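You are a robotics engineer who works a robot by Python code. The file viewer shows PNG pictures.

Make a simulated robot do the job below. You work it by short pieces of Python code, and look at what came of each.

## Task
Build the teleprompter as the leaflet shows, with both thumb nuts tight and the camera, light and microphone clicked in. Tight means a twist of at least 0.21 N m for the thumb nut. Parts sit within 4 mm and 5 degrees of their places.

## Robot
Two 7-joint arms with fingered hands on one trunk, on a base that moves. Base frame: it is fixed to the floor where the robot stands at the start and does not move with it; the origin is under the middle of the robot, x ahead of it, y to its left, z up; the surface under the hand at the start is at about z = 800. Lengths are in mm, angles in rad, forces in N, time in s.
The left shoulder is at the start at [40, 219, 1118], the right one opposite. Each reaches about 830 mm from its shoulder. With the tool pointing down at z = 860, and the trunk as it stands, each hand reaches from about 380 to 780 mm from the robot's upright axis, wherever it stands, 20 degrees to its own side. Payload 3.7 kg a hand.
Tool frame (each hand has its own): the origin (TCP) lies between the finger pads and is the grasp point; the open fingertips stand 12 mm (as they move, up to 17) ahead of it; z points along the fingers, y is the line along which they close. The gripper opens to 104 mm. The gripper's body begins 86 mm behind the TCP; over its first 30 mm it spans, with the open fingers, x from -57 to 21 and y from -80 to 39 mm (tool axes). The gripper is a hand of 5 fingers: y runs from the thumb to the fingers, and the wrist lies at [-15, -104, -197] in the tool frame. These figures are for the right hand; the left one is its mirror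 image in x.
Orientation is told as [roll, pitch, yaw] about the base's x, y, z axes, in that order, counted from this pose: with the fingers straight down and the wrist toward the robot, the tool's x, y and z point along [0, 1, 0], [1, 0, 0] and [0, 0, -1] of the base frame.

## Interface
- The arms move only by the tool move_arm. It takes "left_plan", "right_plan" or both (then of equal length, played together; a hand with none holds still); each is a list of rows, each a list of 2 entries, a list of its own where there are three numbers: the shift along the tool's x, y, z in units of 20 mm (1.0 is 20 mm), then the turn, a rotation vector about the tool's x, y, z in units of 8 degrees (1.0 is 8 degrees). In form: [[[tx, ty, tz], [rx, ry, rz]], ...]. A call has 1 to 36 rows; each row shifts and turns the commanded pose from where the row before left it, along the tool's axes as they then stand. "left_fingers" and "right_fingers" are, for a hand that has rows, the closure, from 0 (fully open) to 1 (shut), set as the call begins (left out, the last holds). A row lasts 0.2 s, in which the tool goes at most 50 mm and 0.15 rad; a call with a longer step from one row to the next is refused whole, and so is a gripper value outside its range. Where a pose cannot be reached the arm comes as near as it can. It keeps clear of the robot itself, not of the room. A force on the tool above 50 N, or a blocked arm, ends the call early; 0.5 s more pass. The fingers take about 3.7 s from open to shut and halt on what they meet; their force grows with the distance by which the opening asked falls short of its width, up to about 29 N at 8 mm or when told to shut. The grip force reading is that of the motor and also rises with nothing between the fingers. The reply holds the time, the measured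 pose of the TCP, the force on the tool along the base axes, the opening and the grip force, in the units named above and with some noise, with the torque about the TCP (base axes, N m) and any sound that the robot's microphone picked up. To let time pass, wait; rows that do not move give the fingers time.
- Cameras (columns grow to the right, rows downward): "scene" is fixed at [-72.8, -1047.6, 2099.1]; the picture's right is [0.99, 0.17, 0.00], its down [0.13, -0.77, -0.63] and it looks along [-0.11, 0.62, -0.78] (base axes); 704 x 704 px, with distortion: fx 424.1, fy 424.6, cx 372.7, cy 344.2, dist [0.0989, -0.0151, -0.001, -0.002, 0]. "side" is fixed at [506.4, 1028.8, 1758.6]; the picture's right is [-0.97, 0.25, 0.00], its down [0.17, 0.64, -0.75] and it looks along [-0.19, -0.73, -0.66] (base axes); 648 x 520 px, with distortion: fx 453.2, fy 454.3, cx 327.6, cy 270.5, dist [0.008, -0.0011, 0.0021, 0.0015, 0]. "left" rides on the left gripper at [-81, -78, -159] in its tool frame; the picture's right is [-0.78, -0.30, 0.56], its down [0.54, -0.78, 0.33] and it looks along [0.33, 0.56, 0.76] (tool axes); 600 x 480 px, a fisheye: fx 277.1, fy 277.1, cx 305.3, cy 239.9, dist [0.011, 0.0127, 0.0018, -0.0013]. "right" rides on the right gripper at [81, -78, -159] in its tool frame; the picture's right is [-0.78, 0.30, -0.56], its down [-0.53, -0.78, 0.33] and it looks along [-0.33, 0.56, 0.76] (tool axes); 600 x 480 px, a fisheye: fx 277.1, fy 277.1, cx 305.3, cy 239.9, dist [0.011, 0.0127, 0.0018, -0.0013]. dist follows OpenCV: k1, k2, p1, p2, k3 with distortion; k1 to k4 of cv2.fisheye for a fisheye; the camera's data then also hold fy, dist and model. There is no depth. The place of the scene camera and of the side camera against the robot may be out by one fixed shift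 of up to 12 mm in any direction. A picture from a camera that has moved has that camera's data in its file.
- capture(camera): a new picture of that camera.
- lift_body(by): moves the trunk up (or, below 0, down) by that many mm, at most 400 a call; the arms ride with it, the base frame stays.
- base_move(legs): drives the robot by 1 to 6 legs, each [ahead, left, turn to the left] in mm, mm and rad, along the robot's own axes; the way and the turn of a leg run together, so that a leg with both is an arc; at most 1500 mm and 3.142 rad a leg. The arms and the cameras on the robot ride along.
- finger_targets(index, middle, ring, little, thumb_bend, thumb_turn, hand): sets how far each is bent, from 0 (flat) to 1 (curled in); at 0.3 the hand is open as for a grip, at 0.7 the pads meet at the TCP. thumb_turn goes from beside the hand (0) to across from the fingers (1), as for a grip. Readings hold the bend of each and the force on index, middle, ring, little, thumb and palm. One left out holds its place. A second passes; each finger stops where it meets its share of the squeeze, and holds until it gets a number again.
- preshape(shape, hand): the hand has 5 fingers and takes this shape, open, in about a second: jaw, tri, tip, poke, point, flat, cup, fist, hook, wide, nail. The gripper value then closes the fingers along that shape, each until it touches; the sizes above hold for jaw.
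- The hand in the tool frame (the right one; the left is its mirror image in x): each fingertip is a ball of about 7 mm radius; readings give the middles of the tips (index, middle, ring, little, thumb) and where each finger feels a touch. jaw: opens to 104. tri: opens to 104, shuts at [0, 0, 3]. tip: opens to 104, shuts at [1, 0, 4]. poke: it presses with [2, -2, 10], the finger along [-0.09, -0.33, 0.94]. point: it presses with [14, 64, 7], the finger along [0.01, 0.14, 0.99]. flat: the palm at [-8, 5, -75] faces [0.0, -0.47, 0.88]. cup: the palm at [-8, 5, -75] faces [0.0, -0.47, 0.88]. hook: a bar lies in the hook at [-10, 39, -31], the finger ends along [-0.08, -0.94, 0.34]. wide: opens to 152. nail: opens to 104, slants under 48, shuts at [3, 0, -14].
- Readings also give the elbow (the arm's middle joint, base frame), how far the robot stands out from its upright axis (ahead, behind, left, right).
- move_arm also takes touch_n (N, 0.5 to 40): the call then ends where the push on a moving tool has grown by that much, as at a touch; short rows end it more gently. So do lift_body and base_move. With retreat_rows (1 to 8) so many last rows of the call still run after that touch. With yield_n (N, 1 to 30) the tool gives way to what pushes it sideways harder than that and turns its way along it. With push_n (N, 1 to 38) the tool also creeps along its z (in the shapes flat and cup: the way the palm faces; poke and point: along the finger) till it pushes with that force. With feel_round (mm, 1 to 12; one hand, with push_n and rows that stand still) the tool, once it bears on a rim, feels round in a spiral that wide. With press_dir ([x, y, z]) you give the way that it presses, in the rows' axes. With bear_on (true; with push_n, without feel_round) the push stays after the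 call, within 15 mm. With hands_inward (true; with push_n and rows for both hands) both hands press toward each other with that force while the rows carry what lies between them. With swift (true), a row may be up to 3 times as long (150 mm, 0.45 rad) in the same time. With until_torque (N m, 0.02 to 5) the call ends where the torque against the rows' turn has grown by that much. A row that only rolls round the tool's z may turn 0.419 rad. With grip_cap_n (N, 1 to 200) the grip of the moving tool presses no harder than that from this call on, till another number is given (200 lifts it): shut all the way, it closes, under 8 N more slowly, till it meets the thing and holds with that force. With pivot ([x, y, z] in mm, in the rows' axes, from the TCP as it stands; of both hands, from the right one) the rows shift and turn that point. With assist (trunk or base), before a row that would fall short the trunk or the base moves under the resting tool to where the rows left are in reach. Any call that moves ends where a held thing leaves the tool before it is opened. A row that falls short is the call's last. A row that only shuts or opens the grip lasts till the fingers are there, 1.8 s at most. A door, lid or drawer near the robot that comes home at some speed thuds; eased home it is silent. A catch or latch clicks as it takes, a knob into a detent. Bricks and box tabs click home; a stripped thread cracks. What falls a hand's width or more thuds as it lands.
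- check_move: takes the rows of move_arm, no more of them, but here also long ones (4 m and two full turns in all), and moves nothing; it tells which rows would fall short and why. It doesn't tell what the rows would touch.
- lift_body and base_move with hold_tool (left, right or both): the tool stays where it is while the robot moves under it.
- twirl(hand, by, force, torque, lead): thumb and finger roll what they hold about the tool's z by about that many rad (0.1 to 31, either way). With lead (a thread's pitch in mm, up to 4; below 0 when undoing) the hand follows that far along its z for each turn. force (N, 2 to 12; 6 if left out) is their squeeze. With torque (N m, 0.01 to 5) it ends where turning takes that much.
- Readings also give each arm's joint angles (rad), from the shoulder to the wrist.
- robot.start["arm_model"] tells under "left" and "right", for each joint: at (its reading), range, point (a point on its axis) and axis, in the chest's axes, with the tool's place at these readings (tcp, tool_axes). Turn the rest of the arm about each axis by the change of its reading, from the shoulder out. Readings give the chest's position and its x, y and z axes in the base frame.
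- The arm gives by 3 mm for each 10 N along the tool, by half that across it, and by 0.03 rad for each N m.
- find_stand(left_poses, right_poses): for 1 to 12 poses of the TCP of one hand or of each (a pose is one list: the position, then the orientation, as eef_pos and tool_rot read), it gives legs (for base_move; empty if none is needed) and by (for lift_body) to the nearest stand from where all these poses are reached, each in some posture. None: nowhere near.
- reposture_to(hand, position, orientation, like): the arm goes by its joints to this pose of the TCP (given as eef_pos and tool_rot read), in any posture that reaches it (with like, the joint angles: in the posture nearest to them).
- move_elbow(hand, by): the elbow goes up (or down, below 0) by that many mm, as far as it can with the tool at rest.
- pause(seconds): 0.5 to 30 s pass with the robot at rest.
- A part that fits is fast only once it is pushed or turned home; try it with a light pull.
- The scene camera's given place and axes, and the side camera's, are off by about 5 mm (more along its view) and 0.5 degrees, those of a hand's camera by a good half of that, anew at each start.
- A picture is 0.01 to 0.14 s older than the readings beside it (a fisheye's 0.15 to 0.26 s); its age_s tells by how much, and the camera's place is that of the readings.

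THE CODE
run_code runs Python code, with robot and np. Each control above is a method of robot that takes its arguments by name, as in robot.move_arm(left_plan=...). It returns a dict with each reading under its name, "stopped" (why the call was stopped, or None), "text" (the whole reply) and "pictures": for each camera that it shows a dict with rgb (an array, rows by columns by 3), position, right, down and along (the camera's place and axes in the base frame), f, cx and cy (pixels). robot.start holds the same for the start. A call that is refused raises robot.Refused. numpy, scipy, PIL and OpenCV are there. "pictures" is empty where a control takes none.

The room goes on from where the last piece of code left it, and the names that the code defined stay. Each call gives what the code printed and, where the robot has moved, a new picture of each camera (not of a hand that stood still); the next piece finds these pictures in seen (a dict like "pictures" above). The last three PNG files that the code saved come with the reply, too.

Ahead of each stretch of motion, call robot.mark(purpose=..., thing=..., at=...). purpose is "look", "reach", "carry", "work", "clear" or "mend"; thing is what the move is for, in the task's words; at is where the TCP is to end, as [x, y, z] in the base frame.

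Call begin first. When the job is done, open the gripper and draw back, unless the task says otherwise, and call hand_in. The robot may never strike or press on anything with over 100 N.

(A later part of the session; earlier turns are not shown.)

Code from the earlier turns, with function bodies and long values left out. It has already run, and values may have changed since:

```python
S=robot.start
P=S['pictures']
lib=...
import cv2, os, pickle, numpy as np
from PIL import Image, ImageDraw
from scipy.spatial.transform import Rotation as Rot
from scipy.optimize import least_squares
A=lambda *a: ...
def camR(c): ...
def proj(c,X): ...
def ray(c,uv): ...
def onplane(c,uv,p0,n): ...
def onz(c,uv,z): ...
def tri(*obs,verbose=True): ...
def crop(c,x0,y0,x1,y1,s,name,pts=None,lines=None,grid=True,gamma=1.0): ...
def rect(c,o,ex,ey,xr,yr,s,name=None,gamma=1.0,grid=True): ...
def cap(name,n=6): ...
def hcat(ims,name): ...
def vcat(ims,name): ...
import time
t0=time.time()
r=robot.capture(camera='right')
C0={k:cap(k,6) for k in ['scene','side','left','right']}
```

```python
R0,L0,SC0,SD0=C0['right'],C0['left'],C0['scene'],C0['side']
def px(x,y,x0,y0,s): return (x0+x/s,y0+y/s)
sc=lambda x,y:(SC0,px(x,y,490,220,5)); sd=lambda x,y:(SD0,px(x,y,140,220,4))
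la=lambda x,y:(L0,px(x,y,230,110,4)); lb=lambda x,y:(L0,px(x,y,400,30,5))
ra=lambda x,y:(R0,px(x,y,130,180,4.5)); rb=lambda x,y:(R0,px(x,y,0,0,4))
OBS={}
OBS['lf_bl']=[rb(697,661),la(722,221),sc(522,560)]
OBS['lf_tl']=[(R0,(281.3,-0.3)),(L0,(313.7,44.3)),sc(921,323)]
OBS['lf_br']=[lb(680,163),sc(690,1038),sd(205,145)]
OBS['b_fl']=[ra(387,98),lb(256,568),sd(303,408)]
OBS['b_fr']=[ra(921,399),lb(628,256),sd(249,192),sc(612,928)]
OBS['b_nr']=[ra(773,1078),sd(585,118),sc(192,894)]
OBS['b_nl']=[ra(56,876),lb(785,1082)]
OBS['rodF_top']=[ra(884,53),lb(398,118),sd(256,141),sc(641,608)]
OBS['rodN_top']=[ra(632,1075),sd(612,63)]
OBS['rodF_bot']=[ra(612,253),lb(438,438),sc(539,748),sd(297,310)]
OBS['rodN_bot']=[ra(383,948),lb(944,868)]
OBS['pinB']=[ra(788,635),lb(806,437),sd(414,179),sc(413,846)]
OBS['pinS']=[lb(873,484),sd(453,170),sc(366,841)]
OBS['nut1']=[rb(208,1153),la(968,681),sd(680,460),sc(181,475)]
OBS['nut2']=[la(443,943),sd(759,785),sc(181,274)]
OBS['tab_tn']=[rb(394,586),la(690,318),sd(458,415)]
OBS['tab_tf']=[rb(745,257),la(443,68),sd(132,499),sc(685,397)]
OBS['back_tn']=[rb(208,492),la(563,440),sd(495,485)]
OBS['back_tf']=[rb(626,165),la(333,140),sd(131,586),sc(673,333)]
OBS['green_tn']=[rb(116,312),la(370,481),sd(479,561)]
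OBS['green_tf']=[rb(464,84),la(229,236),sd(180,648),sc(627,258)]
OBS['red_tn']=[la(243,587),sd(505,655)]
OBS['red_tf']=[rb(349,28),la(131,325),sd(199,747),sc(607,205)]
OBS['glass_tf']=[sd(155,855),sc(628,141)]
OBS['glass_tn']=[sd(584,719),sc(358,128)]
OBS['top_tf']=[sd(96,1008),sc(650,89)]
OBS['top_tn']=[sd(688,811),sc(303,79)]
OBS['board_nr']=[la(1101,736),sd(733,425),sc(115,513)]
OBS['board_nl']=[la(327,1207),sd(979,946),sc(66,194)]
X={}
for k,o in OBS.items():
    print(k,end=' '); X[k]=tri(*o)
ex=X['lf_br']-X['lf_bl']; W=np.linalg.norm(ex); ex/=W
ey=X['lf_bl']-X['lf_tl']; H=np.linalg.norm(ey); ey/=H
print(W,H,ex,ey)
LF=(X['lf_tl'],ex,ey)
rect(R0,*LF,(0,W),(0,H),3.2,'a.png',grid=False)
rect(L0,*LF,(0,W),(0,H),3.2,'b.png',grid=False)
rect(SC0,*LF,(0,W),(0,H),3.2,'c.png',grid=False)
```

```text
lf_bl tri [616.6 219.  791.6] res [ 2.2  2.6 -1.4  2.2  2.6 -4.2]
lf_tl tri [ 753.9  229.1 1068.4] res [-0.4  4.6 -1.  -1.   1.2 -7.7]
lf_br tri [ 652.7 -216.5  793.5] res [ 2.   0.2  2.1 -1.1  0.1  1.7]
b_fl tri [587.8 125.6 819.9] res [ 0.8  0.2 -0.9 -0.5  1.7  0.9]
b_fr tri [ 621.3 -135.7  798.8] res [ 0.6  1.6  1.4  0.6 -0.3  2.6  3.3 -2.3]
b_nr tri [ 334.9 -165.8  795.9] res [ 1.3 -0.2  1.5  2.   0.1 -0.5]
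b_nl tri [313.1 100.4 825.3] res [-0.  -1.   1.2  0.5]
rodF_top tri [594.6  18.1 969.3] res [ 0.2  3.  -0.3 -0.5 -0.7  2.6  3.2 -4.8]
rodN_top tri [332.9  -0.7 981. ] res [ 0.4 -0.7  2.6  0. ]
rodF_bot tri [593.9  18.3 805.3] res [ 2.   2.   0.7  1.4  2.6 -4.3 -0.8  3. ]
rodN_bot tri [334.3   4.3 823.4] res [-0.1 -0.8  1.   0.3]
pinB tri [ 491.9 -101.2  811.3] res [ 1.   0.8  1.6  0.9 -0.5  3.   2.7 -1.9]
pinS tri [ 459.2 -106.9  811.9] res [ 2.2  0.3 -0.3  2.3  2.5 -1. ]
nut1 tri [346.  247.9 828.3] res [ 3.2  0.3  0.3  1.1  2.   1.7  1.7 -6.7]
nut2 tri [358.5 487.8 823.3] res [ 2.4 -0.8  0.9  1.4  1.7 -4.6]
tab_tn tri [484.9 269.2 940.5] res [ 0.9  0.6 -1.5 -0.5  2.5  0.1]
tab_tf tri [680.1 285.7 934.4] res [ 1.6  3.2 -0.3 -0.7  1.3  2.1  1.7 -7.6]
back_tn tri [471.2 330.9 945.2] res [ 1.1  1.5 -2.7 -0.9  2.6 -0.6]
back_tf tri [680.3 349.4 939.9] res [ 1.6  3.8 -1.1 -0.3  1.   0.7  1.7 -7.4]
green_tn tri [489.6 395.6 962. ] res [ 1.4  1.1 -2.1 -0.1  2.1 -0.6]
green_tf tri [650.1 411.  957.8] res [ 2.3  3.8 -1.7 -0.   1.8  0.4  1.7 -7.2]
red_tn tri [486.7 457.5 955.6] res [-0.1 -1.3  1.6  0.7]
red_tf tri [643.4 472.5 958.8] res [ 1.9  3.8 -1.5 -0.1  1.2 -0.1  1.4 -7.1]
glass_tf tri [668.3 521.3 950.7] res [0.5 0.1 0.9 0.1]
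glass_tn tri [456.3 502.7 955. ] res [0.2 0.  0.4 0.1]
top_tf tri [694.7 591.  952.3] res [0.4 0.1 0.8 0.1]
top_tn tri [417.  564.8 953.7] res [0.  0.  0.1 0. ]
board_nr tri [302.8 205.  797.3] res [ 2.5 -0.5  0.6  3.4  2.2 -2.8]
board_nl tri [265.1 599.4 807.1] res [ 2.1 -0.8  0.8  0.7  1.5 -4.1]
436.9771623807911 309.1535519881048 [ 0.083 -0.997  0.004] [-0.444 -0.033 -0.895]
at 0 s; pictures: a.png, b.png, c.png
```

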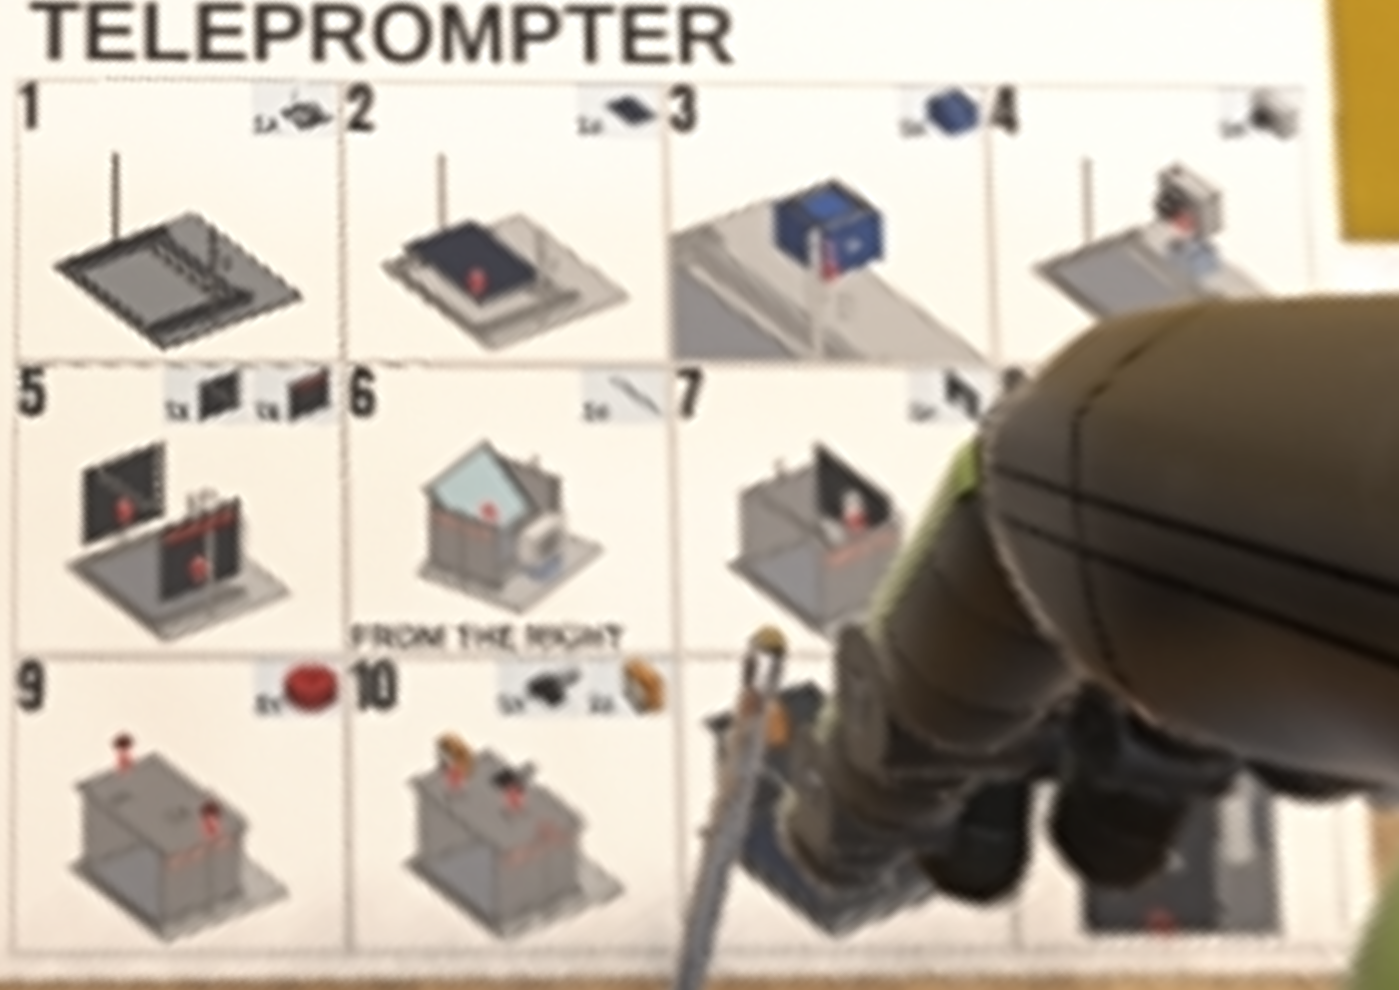

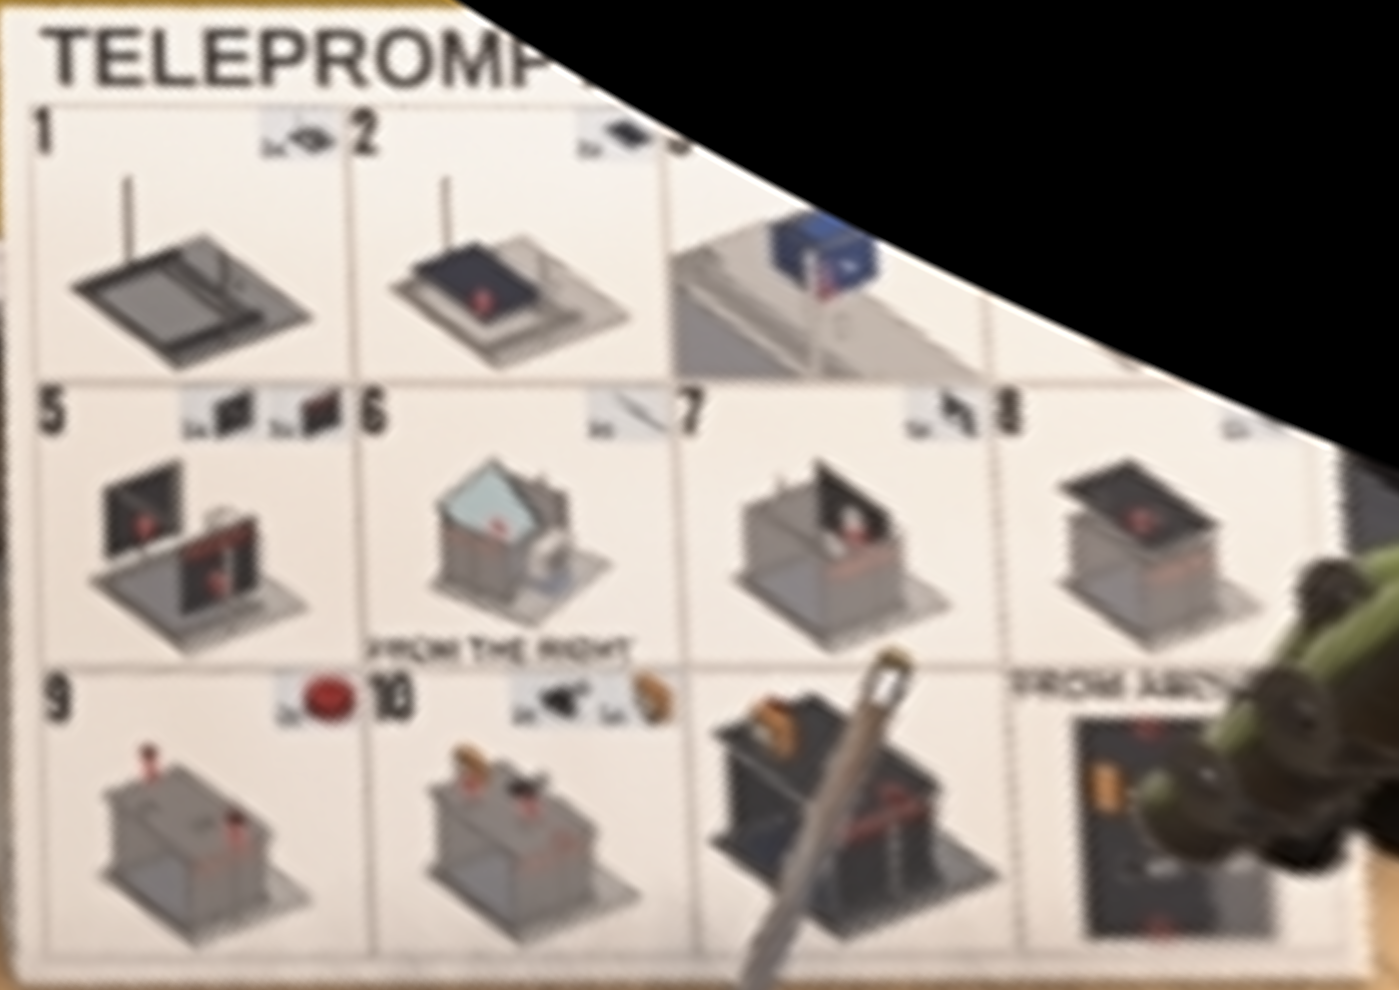

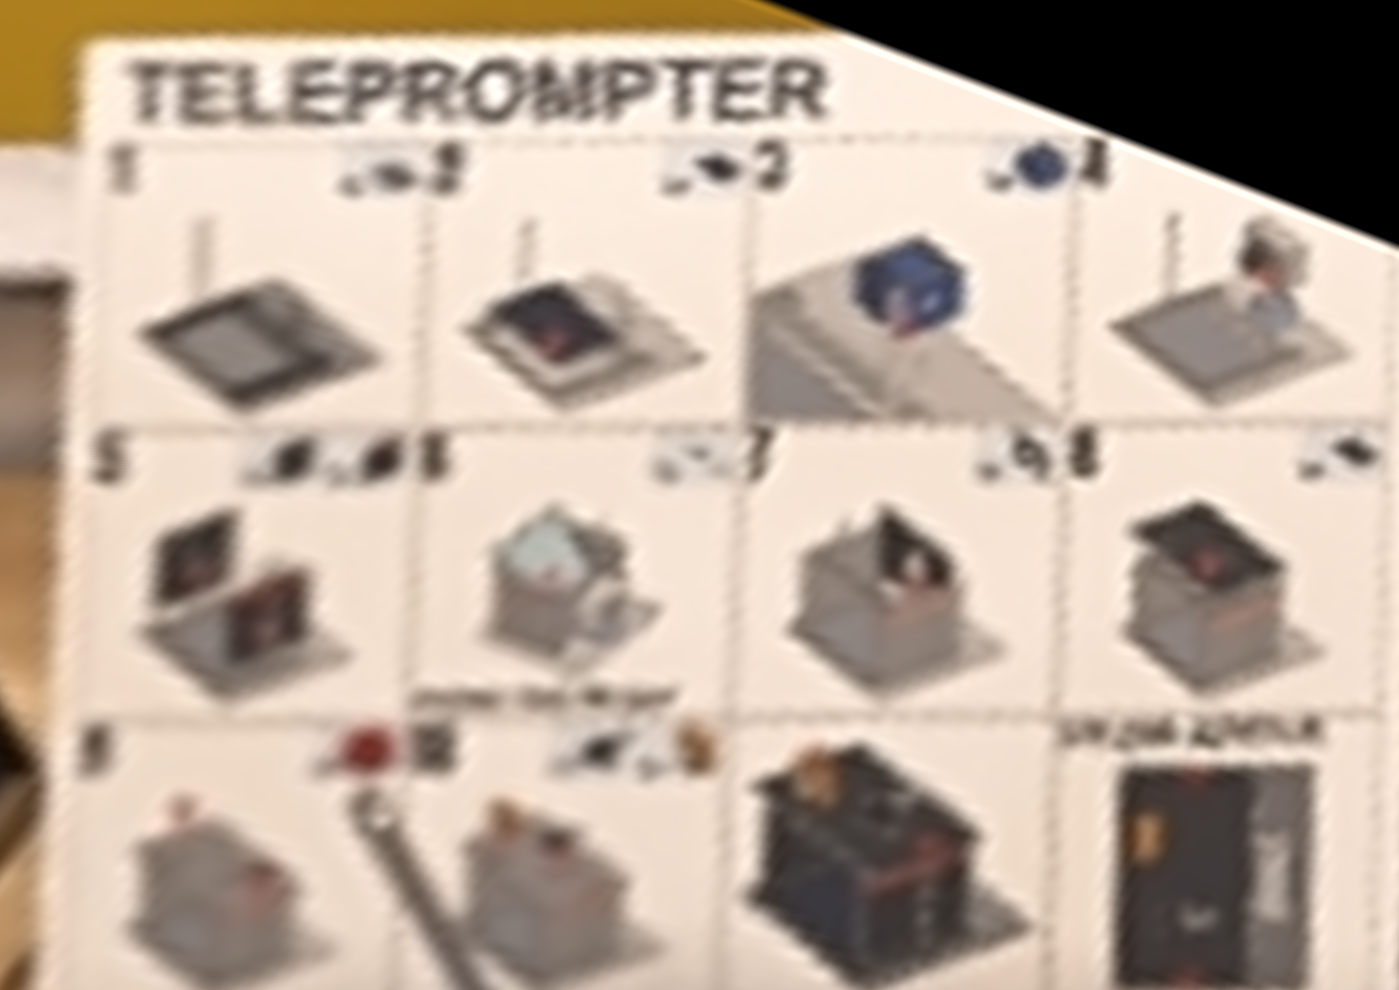

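```python
lib2=r'''
def corr(c,d):
    """d: 3 shift (mm, camera axes) + 3 rot (deg, camera axes)"""
    R=camR(c).T; U,_,V=np.linalg.svd(R); R=U@V
    o=dict(c); o['position']=c['position']+R@A(d[:3])
    R2=R@Rot.from_rotvec(np.radians(d[3:6])).as_matrix()
    o['right'],o['down'],o['along']=R2[:,0],R2[:,1],R2[:,2]
    return o
def Rz(a): return Rot.from_rotvec([0,0,a]).as_matrix()
def Rx(a): return Rot.from_rotvec([a,0,0]).as_matrix()
def Ry(a): return Rot.from_rotvec([0,a,0]).as_matrix()
RT0=np.array([[0,1,0],[1,0,0],[0,0,-1.]])
def rpy2R(r): return Rot.from_euler('xyz',r).as_matrix()@RT0
def R2rpy(R): return Rot.from_matrix(R@RT0.T).as_euler('xyz')
rad=np.radians; deg=np.degrees
'''
open('lib2.py','w').write(lib2); exec(lib2)
for k in C0: C0[k]['name']=k
names=list(OBS); cn=['left','right','side','scene']
def unpack(p):
    D={k:p[6*i:6*i+6] for i,k in enumerate(cn)}
    XX={k:p[24+3*i:27+3*i] for i,k in enumerate(names)}
    return D,XX
def res(p):
    D,XX=unpack(p); cc={k:corr(C0[k],D[k]) for k in cn}; r=[]
    for k in names:
        for c,uv in OBS[k]: r+=list((proj(cc[c['name']],XX[k])-uv)/0.5)
    for k in ['left','right']: r+=list(D[k][:3]/2.5)+list(D[k][3:]/0.25)
    for k in ['side','scene']: r+=list(D[k][:3]/8)+list(D[k][3:]/0.5)
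    z=[XX[k][2] for k in ['b_fl','b_fr','b_nr','b_nl','rodF_bot','rodN_bot']]; r+=list((z-np.mean(z))/0.7)
    r+=list((XX['rodF_top']-XX['rodF_bot'])[:2]/1)+list((XX['rodN_top']-XX['rodN_bot'])[:2]/1)+[(XX['rodF_top']-XX['rodN_top'])[2]/0.5]
    for k in ['tab','back','green','red','glass','top']: r.append((XX[k+'_tn'][2]-XX[k+'_tf'][2])/0.5)
    r+=[(XX['nut1'][2]-XX['nut2'][2])/.5,(XX['board_nr'][2]-XX['board_nl'][2])/.5,(XX['lf_bl'][2]-XX['lf_br'][2])/.5]
    return np.array(r)
p0=np.concatenate([np.zeros(24)]+[X[k] for k in names])
s=least_squares(res,p0,loss='soft_l1')
D,XX=unpack(s.x); print(s.cost,len(s.fun))
for k in D: print(k,D[k])
yaw=np.arctan2(*(XX['rodF_top']-XX['rodN_top'])[[1,0]]); O=(XX['rodF_top']+XX['rodN_top'])/2*[1,1,0]; print(yaw,O)
for k in XX: print(k,XX[k].round(1),(Rz(-yaw)@(XX[k]-O)).round(1))
CC={k:corr(C0[k],D[k]) for k in cn}
```

```text
27.57492335667054 220
left [-1.281 -0.393 -2.809 -0.069  0.141  0.033]
right [-0.387  1.562  8.475 -0.158  0.241 -0.165]
side [ 2.052  0.932 -8.518 -0.132  0.113  0.071]
scene [ 4.387 -5.511  4.356  0.393  0.132 -0.432]
0.0995909055779536 [462.184   7.725   0.   ]
lf_bl [607.6 214.3 805.7] [165.2 191.1 805.7]
lf_tl [ 756.6  227.8 1066.4] [ 314.9  189.7 1066.4]
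lf_br [ 648.1 -203.7  805.8] [ 164.  -228.9  805.8]
b_fl [590.7 120.8 812.2] [139.1  99.7 812.2]
b_fr [ 614.3 -126.8  811.7] [ 138.  -149.   811.7]
b_nr [ 337.5 -153.2  812. ] [-140.1 -147.8  812. ]
b_nl [314.5  93.9 812.1] [-138.4  100.5  812.1]
rodF_top [589.   20.4 974.5] [127.4  -0.  974.5]
rodN_top [335.4  -4.9 974.7] [-127.4   -0.   974.7]
rodF_bot [589.3  20.6 812.4] [127.8   0.2 812.4]
rodN_bot [335.8  -4.  812. ] [-126.9    0.9  812. ]
pinB [487.5 -92.7 825. ] [  15.2 -102.4  825. ]
pinS [455.2 -95.  825.7] [ -17.2 -101.6  825.7]
nut1 [347.  245.3 824.1] [-91.  247.9 824.1]
nut2 [357.7 492.4 824.1] [-55.8 492.7 824.1]
tab_tn [488.6 266.2 931.4] [ 52.  254.5 931.4]
tab_tf [681.8 284.3 931.4] [246.  253.4 931.4]
back_tn [475.1 329.2 935.7] [ 44.8 318.6 935.7]
back_tf [682.9 348.6 935.8] [253.5 317.3 935.8]
green_tn [493.4 395.2 952.7] [ 69.6 382.4 952.7]
green_tf [653.5 411.1 952.7] [230.4 382.3 952.7]
red_tn [487.2 460.  953. ] [ 69.8 447.6 953. ]
red_tf [647.2 473.6 953.1] [230.4 445.2 953.1]
glass_tf [665.  539.3 970.3] [254.7 508.8 970.3]
glass_tn [456.3 519.7 970.3] [ 45.1 510.  970.3]
top_tf [691.  607.4 971.2] [287.3 574.  971.2]
top_tn [417.6 581.8 971.1] [ 12.7 575.7 971.1]
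board_nr [301.3 209.3 807.3] [-140.1  216.5  807.3]
board_nl [263.7 605.8 807.2] [-138.1  614.8  807.2]
at 0 s; pictures: none, as the robot has not moved
```

```python
def tips(r,h):
    R=rpy2R(r[h+'_tool_rot']); return A(r[h+'_eef_pos'])+A(r[h+'_fingertips'])@R.T
def circ(c,P,rr):
    v=P-c['position']; v/=np.linalg.norm(v); a=np.cross(v,[0.1,0.2,1]); a/=np.linalg.norm(a); b=np.cross(v,a)
    t=np.linspace(0,2*np.pi,17); q=[P+rr*(np.cos(x)*a+np.sin(x)*b) for x in t]
    return [(q[i],q[i+1],(255,0,255)) for i in range(16)]
TR,TL=tips(S,'right'),tips(S,'left')
f=lambda c,T: sum([circ(c,p,7) for p in T],[])
hcat([crop(R0,240,180,380,410,5,None,lines=f(R0,TR)),crop(L0,220,180,370,410,5,None,lines=f(L0,TL))],'a.png')
crop(SD0,220,190,370,320,8,'b.png',lines=f(SD0,TR)+f(SD0,TL))
crop(SC0,510,200,630,340,8,'c.png',lines=f(SC0,TR)+f(SC0,TL))
```

```text
at 0 s; pictures: a.png, b.png, c.png
```

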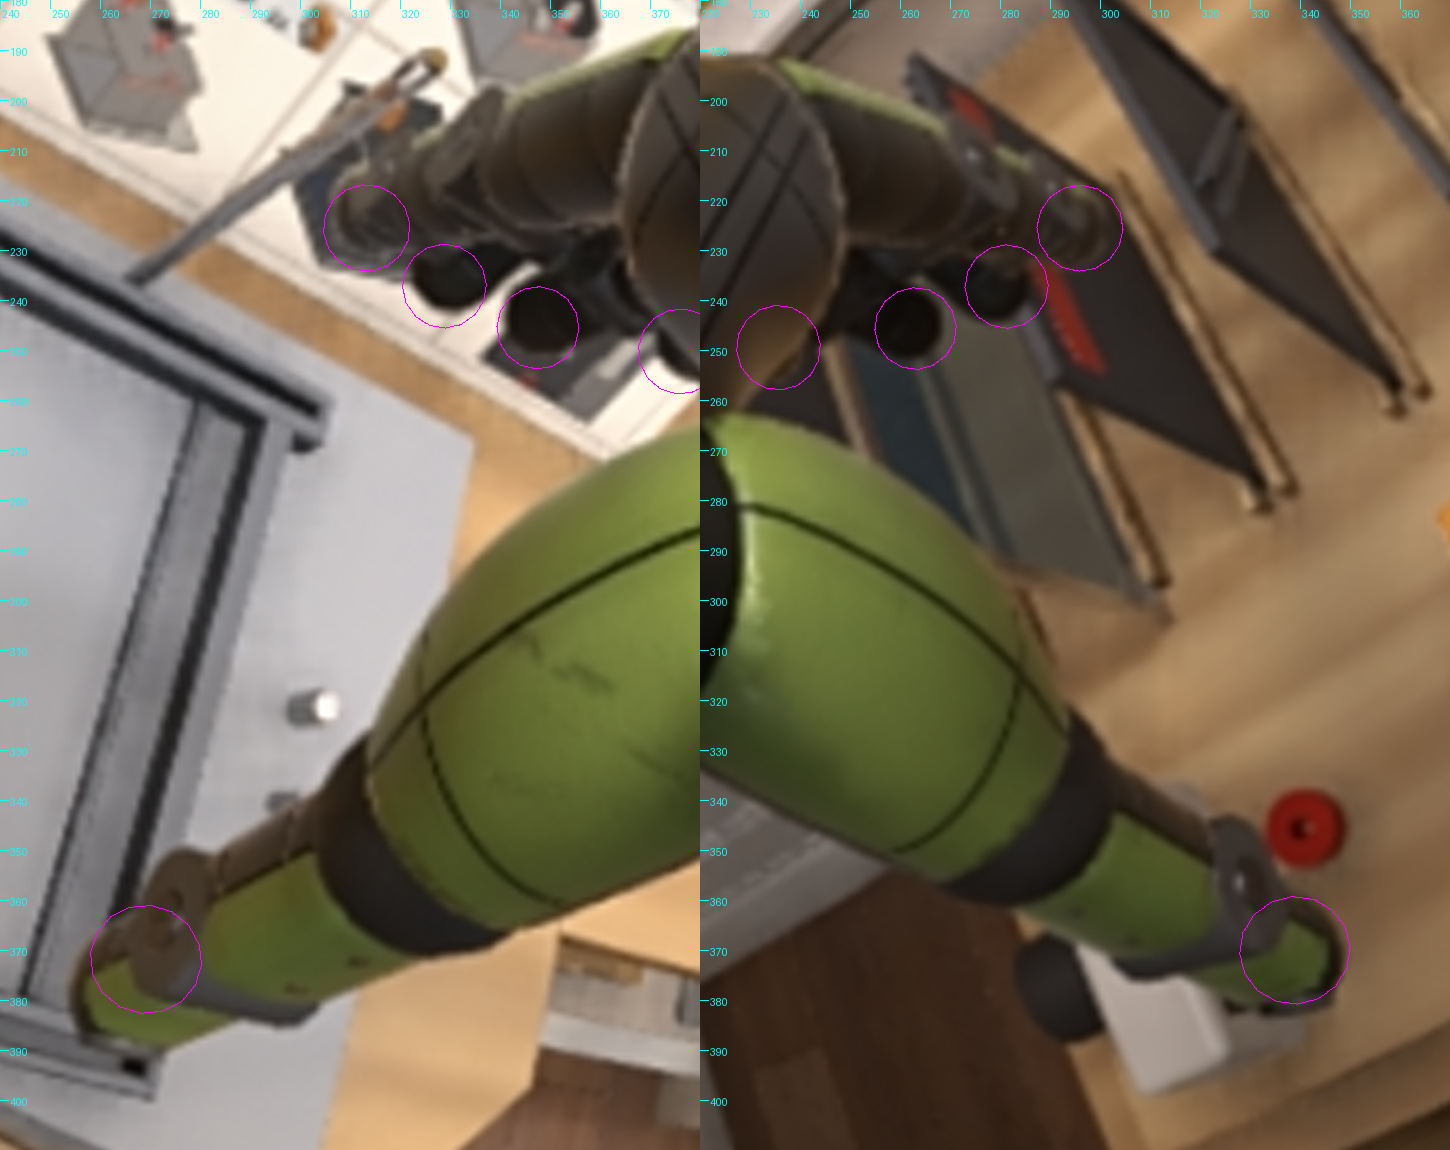

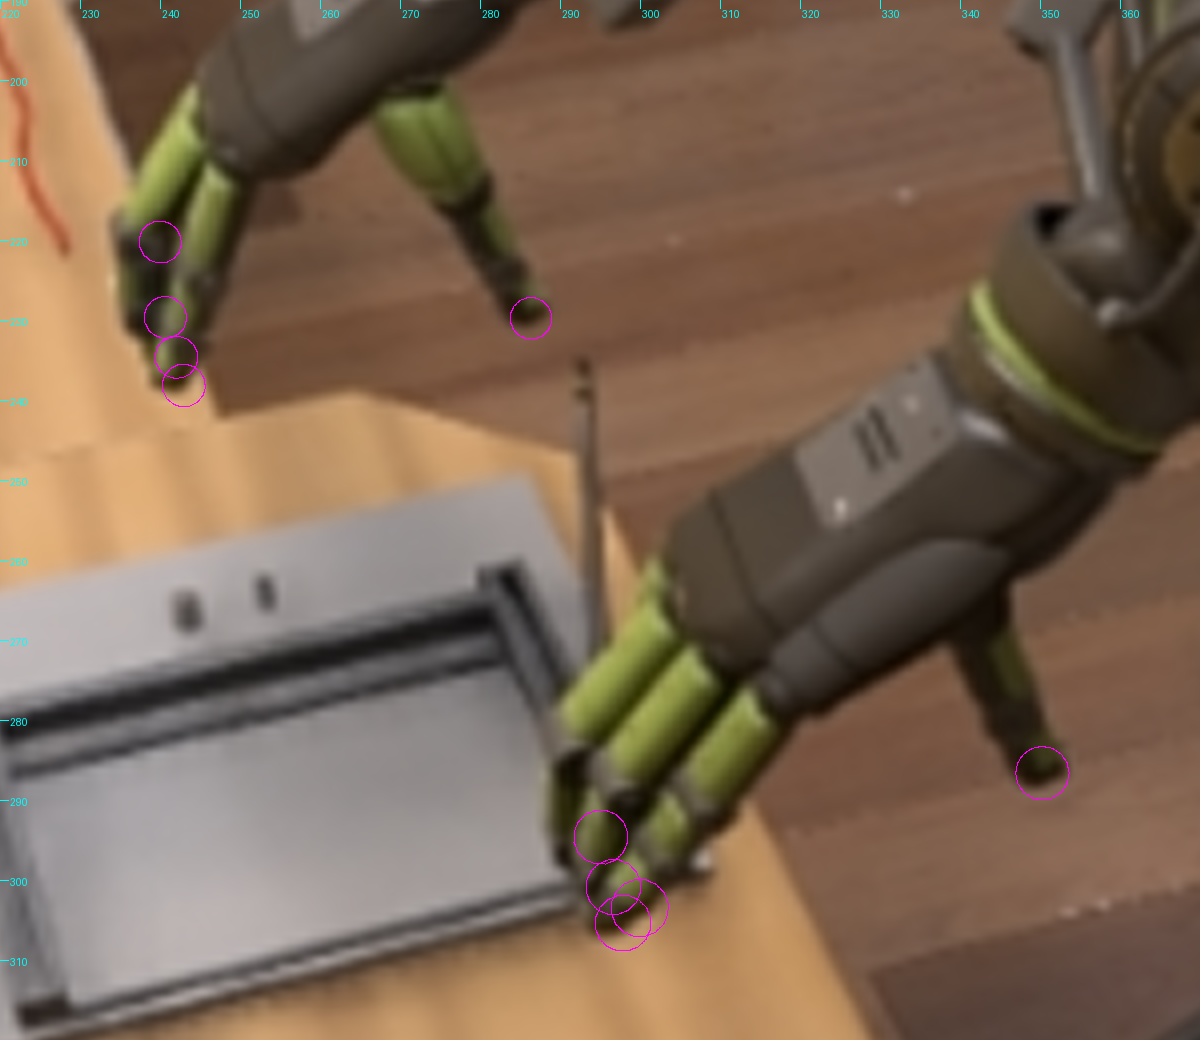

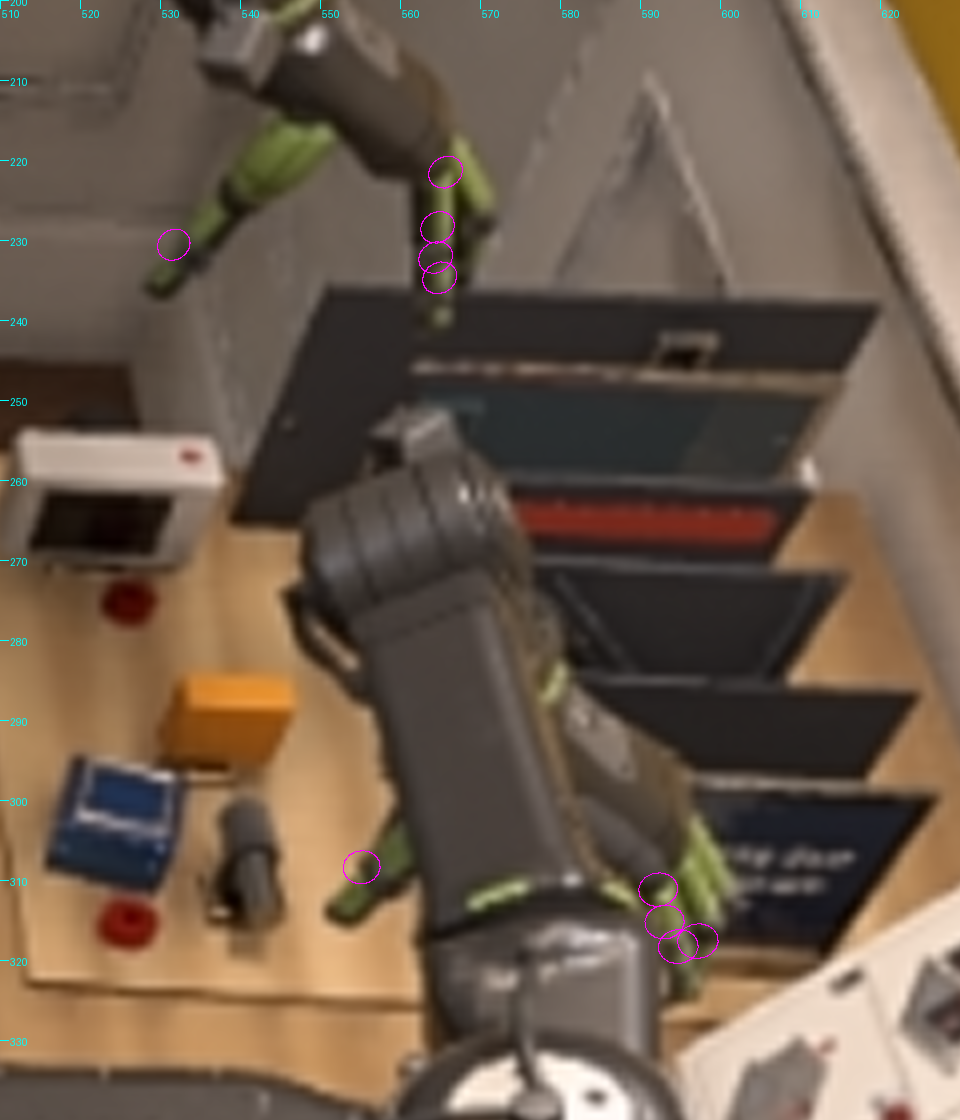

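```python
for i in range(4):
    c=robot.capture(camera='right')['pictures']['right']; print(c['position'],c['along'],c['right'])
lib3=r'''
AM=robot.start['arm_model']
def fk(h,q,full=False):
    m=AM[h]; R=np.eye(3); t=np.zeros(3); pts=[]; axs=[]
    for i in range(7):
        p=A(m['point'][i]); a=A(m['axis'][i]); a/=np.linalg.norm(a)
        pts.append(R@p+t); axs.append(R@a)
        Ri=Rot.from_rotvec(a*(q[i]-m['at'][i])).as_matrix()
        t=R@(p-Ri@p)+t; R=R@Ri
    P=R@A(m['tcp'])+t; RR=R@A(m['tool_axes']).T
    return (P,RR,pts,axs) if full else (P,RR)
def ik(h,P,R,q0,chest=(1,2.9,1116.4),wmid=0.02):
    rg=A(AM[h]['range']); mid=rg.mean(1); hw=(rg[:,1]-rg[:,0])/2
    def f(q):
        p,r=fk(h,q)
        return np.concatenate([(p+chest-P)/100,Rot.from_matrix(r@R.T).as_rotvec(),wmid*((q-mid)/hw)**3,0.01*(q-q0)])
    s=least_squares(f,np.clip(q0,rg[:,0]+.03,rg[:,1]-.03),bounds=(rg[:,0]+.02,rg[:,1]-.02))
    return s.x,np.linalg.norm(s.fun[:3])*100,np.linalg.norm(s.fun[3:6])
def rows_from(poses,P0,R0):
    rows=[]
    for P,R in poses:
        rows.append([list(map(float,R0.T@(A(P)-P0)/20)),list(map(float,deg(Rot.from_matrix(R0.T@R).as_rotvec())/8))]); P0,R0=A(P),R
    return rows
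def pose(r,h): return A(r[h+'_eef_pos']),rpy2R(r[h+'_tool_rot'])
'''
open('lib3.py','w').write(lib3); exec(lib3)
YAW=0.098; O=A(462.2,7.7,0)
Wd=lambda u,v,z: O+Rz(YAW)@A(u,v,z)
Rpick=Rz(YAW+np.pi/2)@RT0
def Rtilt(a): return Rz(YAW)@Rx(-rad(a))@Rz(np.pi/2)@RT0
print(Rtilt(90))
tests={'tab pick':(Wd(150,254,915),Rpick),'tab lift':(Wd(150,254,1060),Rpick),'tab place':(Wd(0,75,845),Rtilt(75)),
'top pick':(Wd(150,575,955),Rpick),'top lift':(Wd(150,575,1130),Rpick),'top place':(Wd(0,75,975),Rtilt(90)),
'glass ins':(Wd(0,170,1050),Rtilt(45)),'glass in':(Wd(0,60,940),Rtilt(45)),
'green pick':(Wd(150,382,940),Rpick),'green place':(Wd(108,0,945),Rz(YAW)@RT0),'red place':(Wd(-108,0,945),Rz(YAW)@RT0),
'back up':(Wd(0,-55,1090),Rpick),'back in':(Wd(0,-55,945),Rpick),'riser':(Wd(0,-102,835),Rz(YAW)@RT0),'cam':(Wd(-60,550,870),Rz(YAW)@RT0),'cam90':(Wd(-60,550,870),Rpick)}
rng=np.random.default_rng(0)
for k,(P,R) in tests.items():
    for h in ['left','right']:
        best=[]
        for q0 in [A(AM[h]['at']),A(1,.5,0,1.2,0,0,0),A(1,.8,-.5,1.2,1.5,-1,0),A(1,.8,-.5,1.2,-1.5,1,0)]:
            q,e,er=ik(h,P,R,q0); rg=A(AM[h]['range']); mg=np.min(np.minimum(q-rg[:,0],rg[:,1]-q)); best.append((round(e+er*100),-mg,q))
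        b=best[0]; best.sort(key=lambda x:x[:2])
        print(k,h,b[0],round(-b[1],2),b[2].round(2),'| best',best[0][0],round(-best[0][1],2),best[0][2].round(2))
```

```text
[ 346.7  125.6 1202.2] [ 0.555 -0.334 -0.761] [ 0.297 -0.776  0.557]
[ 346.7  125.6 1202.2] [ 0.555 -0.334 -0.761] [ 0.297 -0.776  0.557]
[ 346.7  125.6 1202.2] [ 0.555 -0.334 -0.761] [ 0.297 -0.776  0.557]
[ 346.7  125.6 1202.2] [ 0.555 -0.334 -0.761] [ 0.297 -0.776  0.557]
[[-0.995  0.     0.098]
 [-0.098  0.    -0.995]
 [-0.    -1.    -0.   ]]
tab pick left 0 0.02 [ 1.56  0.42 -1.57  1.08  1.06 -1.99  2.22] | best 0 0.18 [ 1.72  0.4  -1.91  1.08 -1.79  1.83 -0.86]
tab pick right 79 0.02 [ 1.75 -0.33 -2.14  0.92 -1.57  0.27 -2.98] | best 53 0.02 [ 1.51 -0.38 -1.57  0.45 -1.11  0.78  2.14]
tab lift left 0 0.02 [ 1.98  0.34 -1.94  0.94  1.46 -1.99  2.08] | best 0 0.03 [ 1.99  0.33 -1.97  0.94 -1.66  1.97 -1.06]
tab lift right 88 0.02 [ 1.9  -0.24 -1.82  0.97 -1.57  0.52 -2.98] | best 57 0.02 [ 1.77 -0.38 -1.57  0.42 -0.94  0.91  2.22]
tab place left 0 0.6 [ 0.61  0.7  -0.66  1.83  1.39 -1.38  2.4 ] | best 0 0.68 [ 0.84  0.85 -1.    1.83 -1.6   1.14 -0.72]
tab place right 75 0.02 [ 1.69 -0.38 -2.04  1.17 -1.68  1.5  -2.98] | best 40 0.02 [ 1.35 -0.38 -1.57  0.89 -2.08  1.85  2.67]
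top pick left 0 0.25 [ 1.38  0.81 -0.93  0.79  0.45 -1.76  1.4 ] | best 0 0.39 [ 1.68  0.86 -1.68  0.79 -2.15  1.61 -1.57]
top pick right 298 0.02 [ 1.34 -0.38 -1.57  0.89 -2.53  0.04 -2.65] | best 298 0.02 [ 1.34 -0.38 -1.57  0.89 -2.53  0.04 -2.65]
top lift left 3 0.02 [-1.11  2.55  1.14  0.32  1.21 -1.67  1.22] | best 2 0.16 [ 1.98  0.55 -1.74  0.2  -2.17  1.68 -2.  ]
top lift right 300 0.02 [ 1.68 -0.38 -1.57  0.91 -2.24  0.05 -2.6 ] | best 300 0.02 [ 1.68 -0.38 -1.57  0.91 -2.24  0.05 -2.6 ]
top place left 0 0.57 [ 0.78  0.84 -0.65  1.9   1.76 -1.25  2.44] | best 0 0.61 [ 0.99  0.96 -0.95  1.9  -1.24  1.07 -0.76]
top place right 102 0.02 [ 1.86 -0.38 -1.85  1.15 -1.65  1.82 -2.98] | best 65 0.02 [ 1.68 -0.38 -1.63  1.01  1.31 -1.99 -0.48]
glass ins left 0 0.2 [ 1.72  0.89 -1.29  1.8   1.84 -1.81  2.65] | best 0 0.3 [ 1.87  0.9  -1.49  1.8   1.91 -1.71  2.62]
glass ins right 78 0.02 [ 1.95 -0.3  -1.53  1.12 -1.57  1.52 -2.98] | best 37 0.02 [ 1.95 -0.38 -1.57  0.81  1.84 -1.58 -0.47]
glass in left 0 0.15 [ 1.39  0.61 -1.23  1.82  1.53 -1.71  2.85] | best 0 0.44 [ 1.55  0.64 -1.43  1.82 -1.51  1.56 -0.29]
glass in right 59 0.02 [ 1.89 -0.08 -1.83  1.46 -1.57  1.36 -2.98] | best 0 0.19 [ 1.66 -0.21 -1.57  1.01  1.59 -1.72 -0.46]
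green pick left 0 0.02 [ 1.51  0.68 -1.38  1.14  0.87 -1.98  1.95] | best 0 0.2 [ 1.75  0.67 -1.85  1.14 -1.93  1.81 -1.08]
green pick right 133 0.02 [ 1.48 -0.38 -1.71  0.8  -2.03  0.21 -2.98] | best 129 0.02 [ 1.43 -0.38 -1.57  0.71  1.81 -0.32 -0.72]
green place left 0 0.37 [ 1.39  0.25 -1.24  1.53  0.75 -1.64  1.2 ] | best 0 0.42 [ 1.46  0.27 -1.33  1.53  0.83 -1.58  1.26]
green place right 0 0.64 [ 1.74  0.24 -1.73  1.48 -2.01  1.23 -1.88] | best 0 0.64 [ 1.74  0.24 -1.73  1.48 -2.01  1.23 -1.88]
red place left 0 0.2 [ 1.71  0.24 -1.59  2.24  1.12 -1.81  2.04] | best 0 0.28 [ 1.81  0.24 -1.66  2.24  1.17 -1.72  2.08]
red place right 0 0.21 [ 1.94  0.32 -1.79  2.3  -1.99  1.47 -1.2 ] | best 0 0.21 [ 1.69  0.35 -1.58  2.3   1.06 -1.7   1.83]
back up left 154 0.02 [-1.13  2.55  1.55  1.9   1.78 -1.27  2.9 ] | best 8 0.02 [ 2.27 -0.38 -2.21  0.82  2.29 -1.99  2.52]
back up right 76 0.02 [ 1.68  0.6  -1.15  1.84 -1.57  1.36 -2.98] | best 0 0.65 [ 1.98  0.53 -1.65  1.42 -0.79  1.28  2.35]
back in left 0 0.02 [ 1.84 -0.31 -1.94  0.93  1.85 -1.99  2.79] | best 0 0.02 [ 1.84 -0.31 -1.94  0.93  1.85 -1.99  2.79]
back in right 55 0.02 [ 2.34  0.41 -2.55  2.04 -1.69  0.05 -2.98] | best 0 0.58 [ 1.43  0.58 -1.29  1.58 -1.27  1.28  2.43]
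riser left 0 0.29 [ 1.16 -0.   -1.41  1.58  0.51 -1.72  1.51] | best 0 0.32 [ 1.22  0.01 -1.47  1.58  0.57 -1.69  1.56]
riser right 0 0.47 [ 1.52  0.66 -1.8   2.04 -2.39  1.24 -1.65] | best 0 0.47 [ 1.52  0.66 -1.8   2.04 -2.39  1.24 -1.65]
cam left 0 0.61 [ 0.64  1.95 -1.12  1.87  1.69 -0.43  0.1 ] | best 0 0.64 [ 0.87  1.92 -1.26  1.87  1.62 -0.52  0.11]
cam right 238 0.02 [ 1.03 -0.38 -1.56  1.18 -2.84  0.5  -1.41] | best 238 0.02 [ 0.99 -0.38 -1.57  1.2   0.1  -0.51  1.83]
cam90 left 0 0.23 [ 0.33  1.5  -0.45  1.93  0.9  -1.78  2.02] | best 0 0.3 [ 0.81 -0.1   0.96  1.93 -1.07 -1.56  0.25]
cam90 right 208 0.02 [ 1.04 -0.38 -1.57  1.12 -2.52  0.15 -2.83] | best 208 0.02 [ 1.04 -0.38 -1.57  1.12  0.64 -0.15  0.3 ]
at 0 s; pictures: none, as the robot has not moved
```

```python
eu=Rz(YAW)[:,0]; ev=Rz(YAW)[:,1]; ez=A(0,0,1)
# picture x = -v, picture y = -u
rect(CC['right'],O+[0,0,812],-ev,-eu,(-120,170),(-160,160),4,'a.png')
rect(CC['left'],O+[0,0,812],-ev,-eu,(-120,170),(-160,160),4,'b.png')
rect(CC['side'],O+[0,0,812],-ev,-eu,(-120,170),(-160,160),4,'c.png')
```

```text
at 0 s; pictures: a.png, b.png, c.png
```

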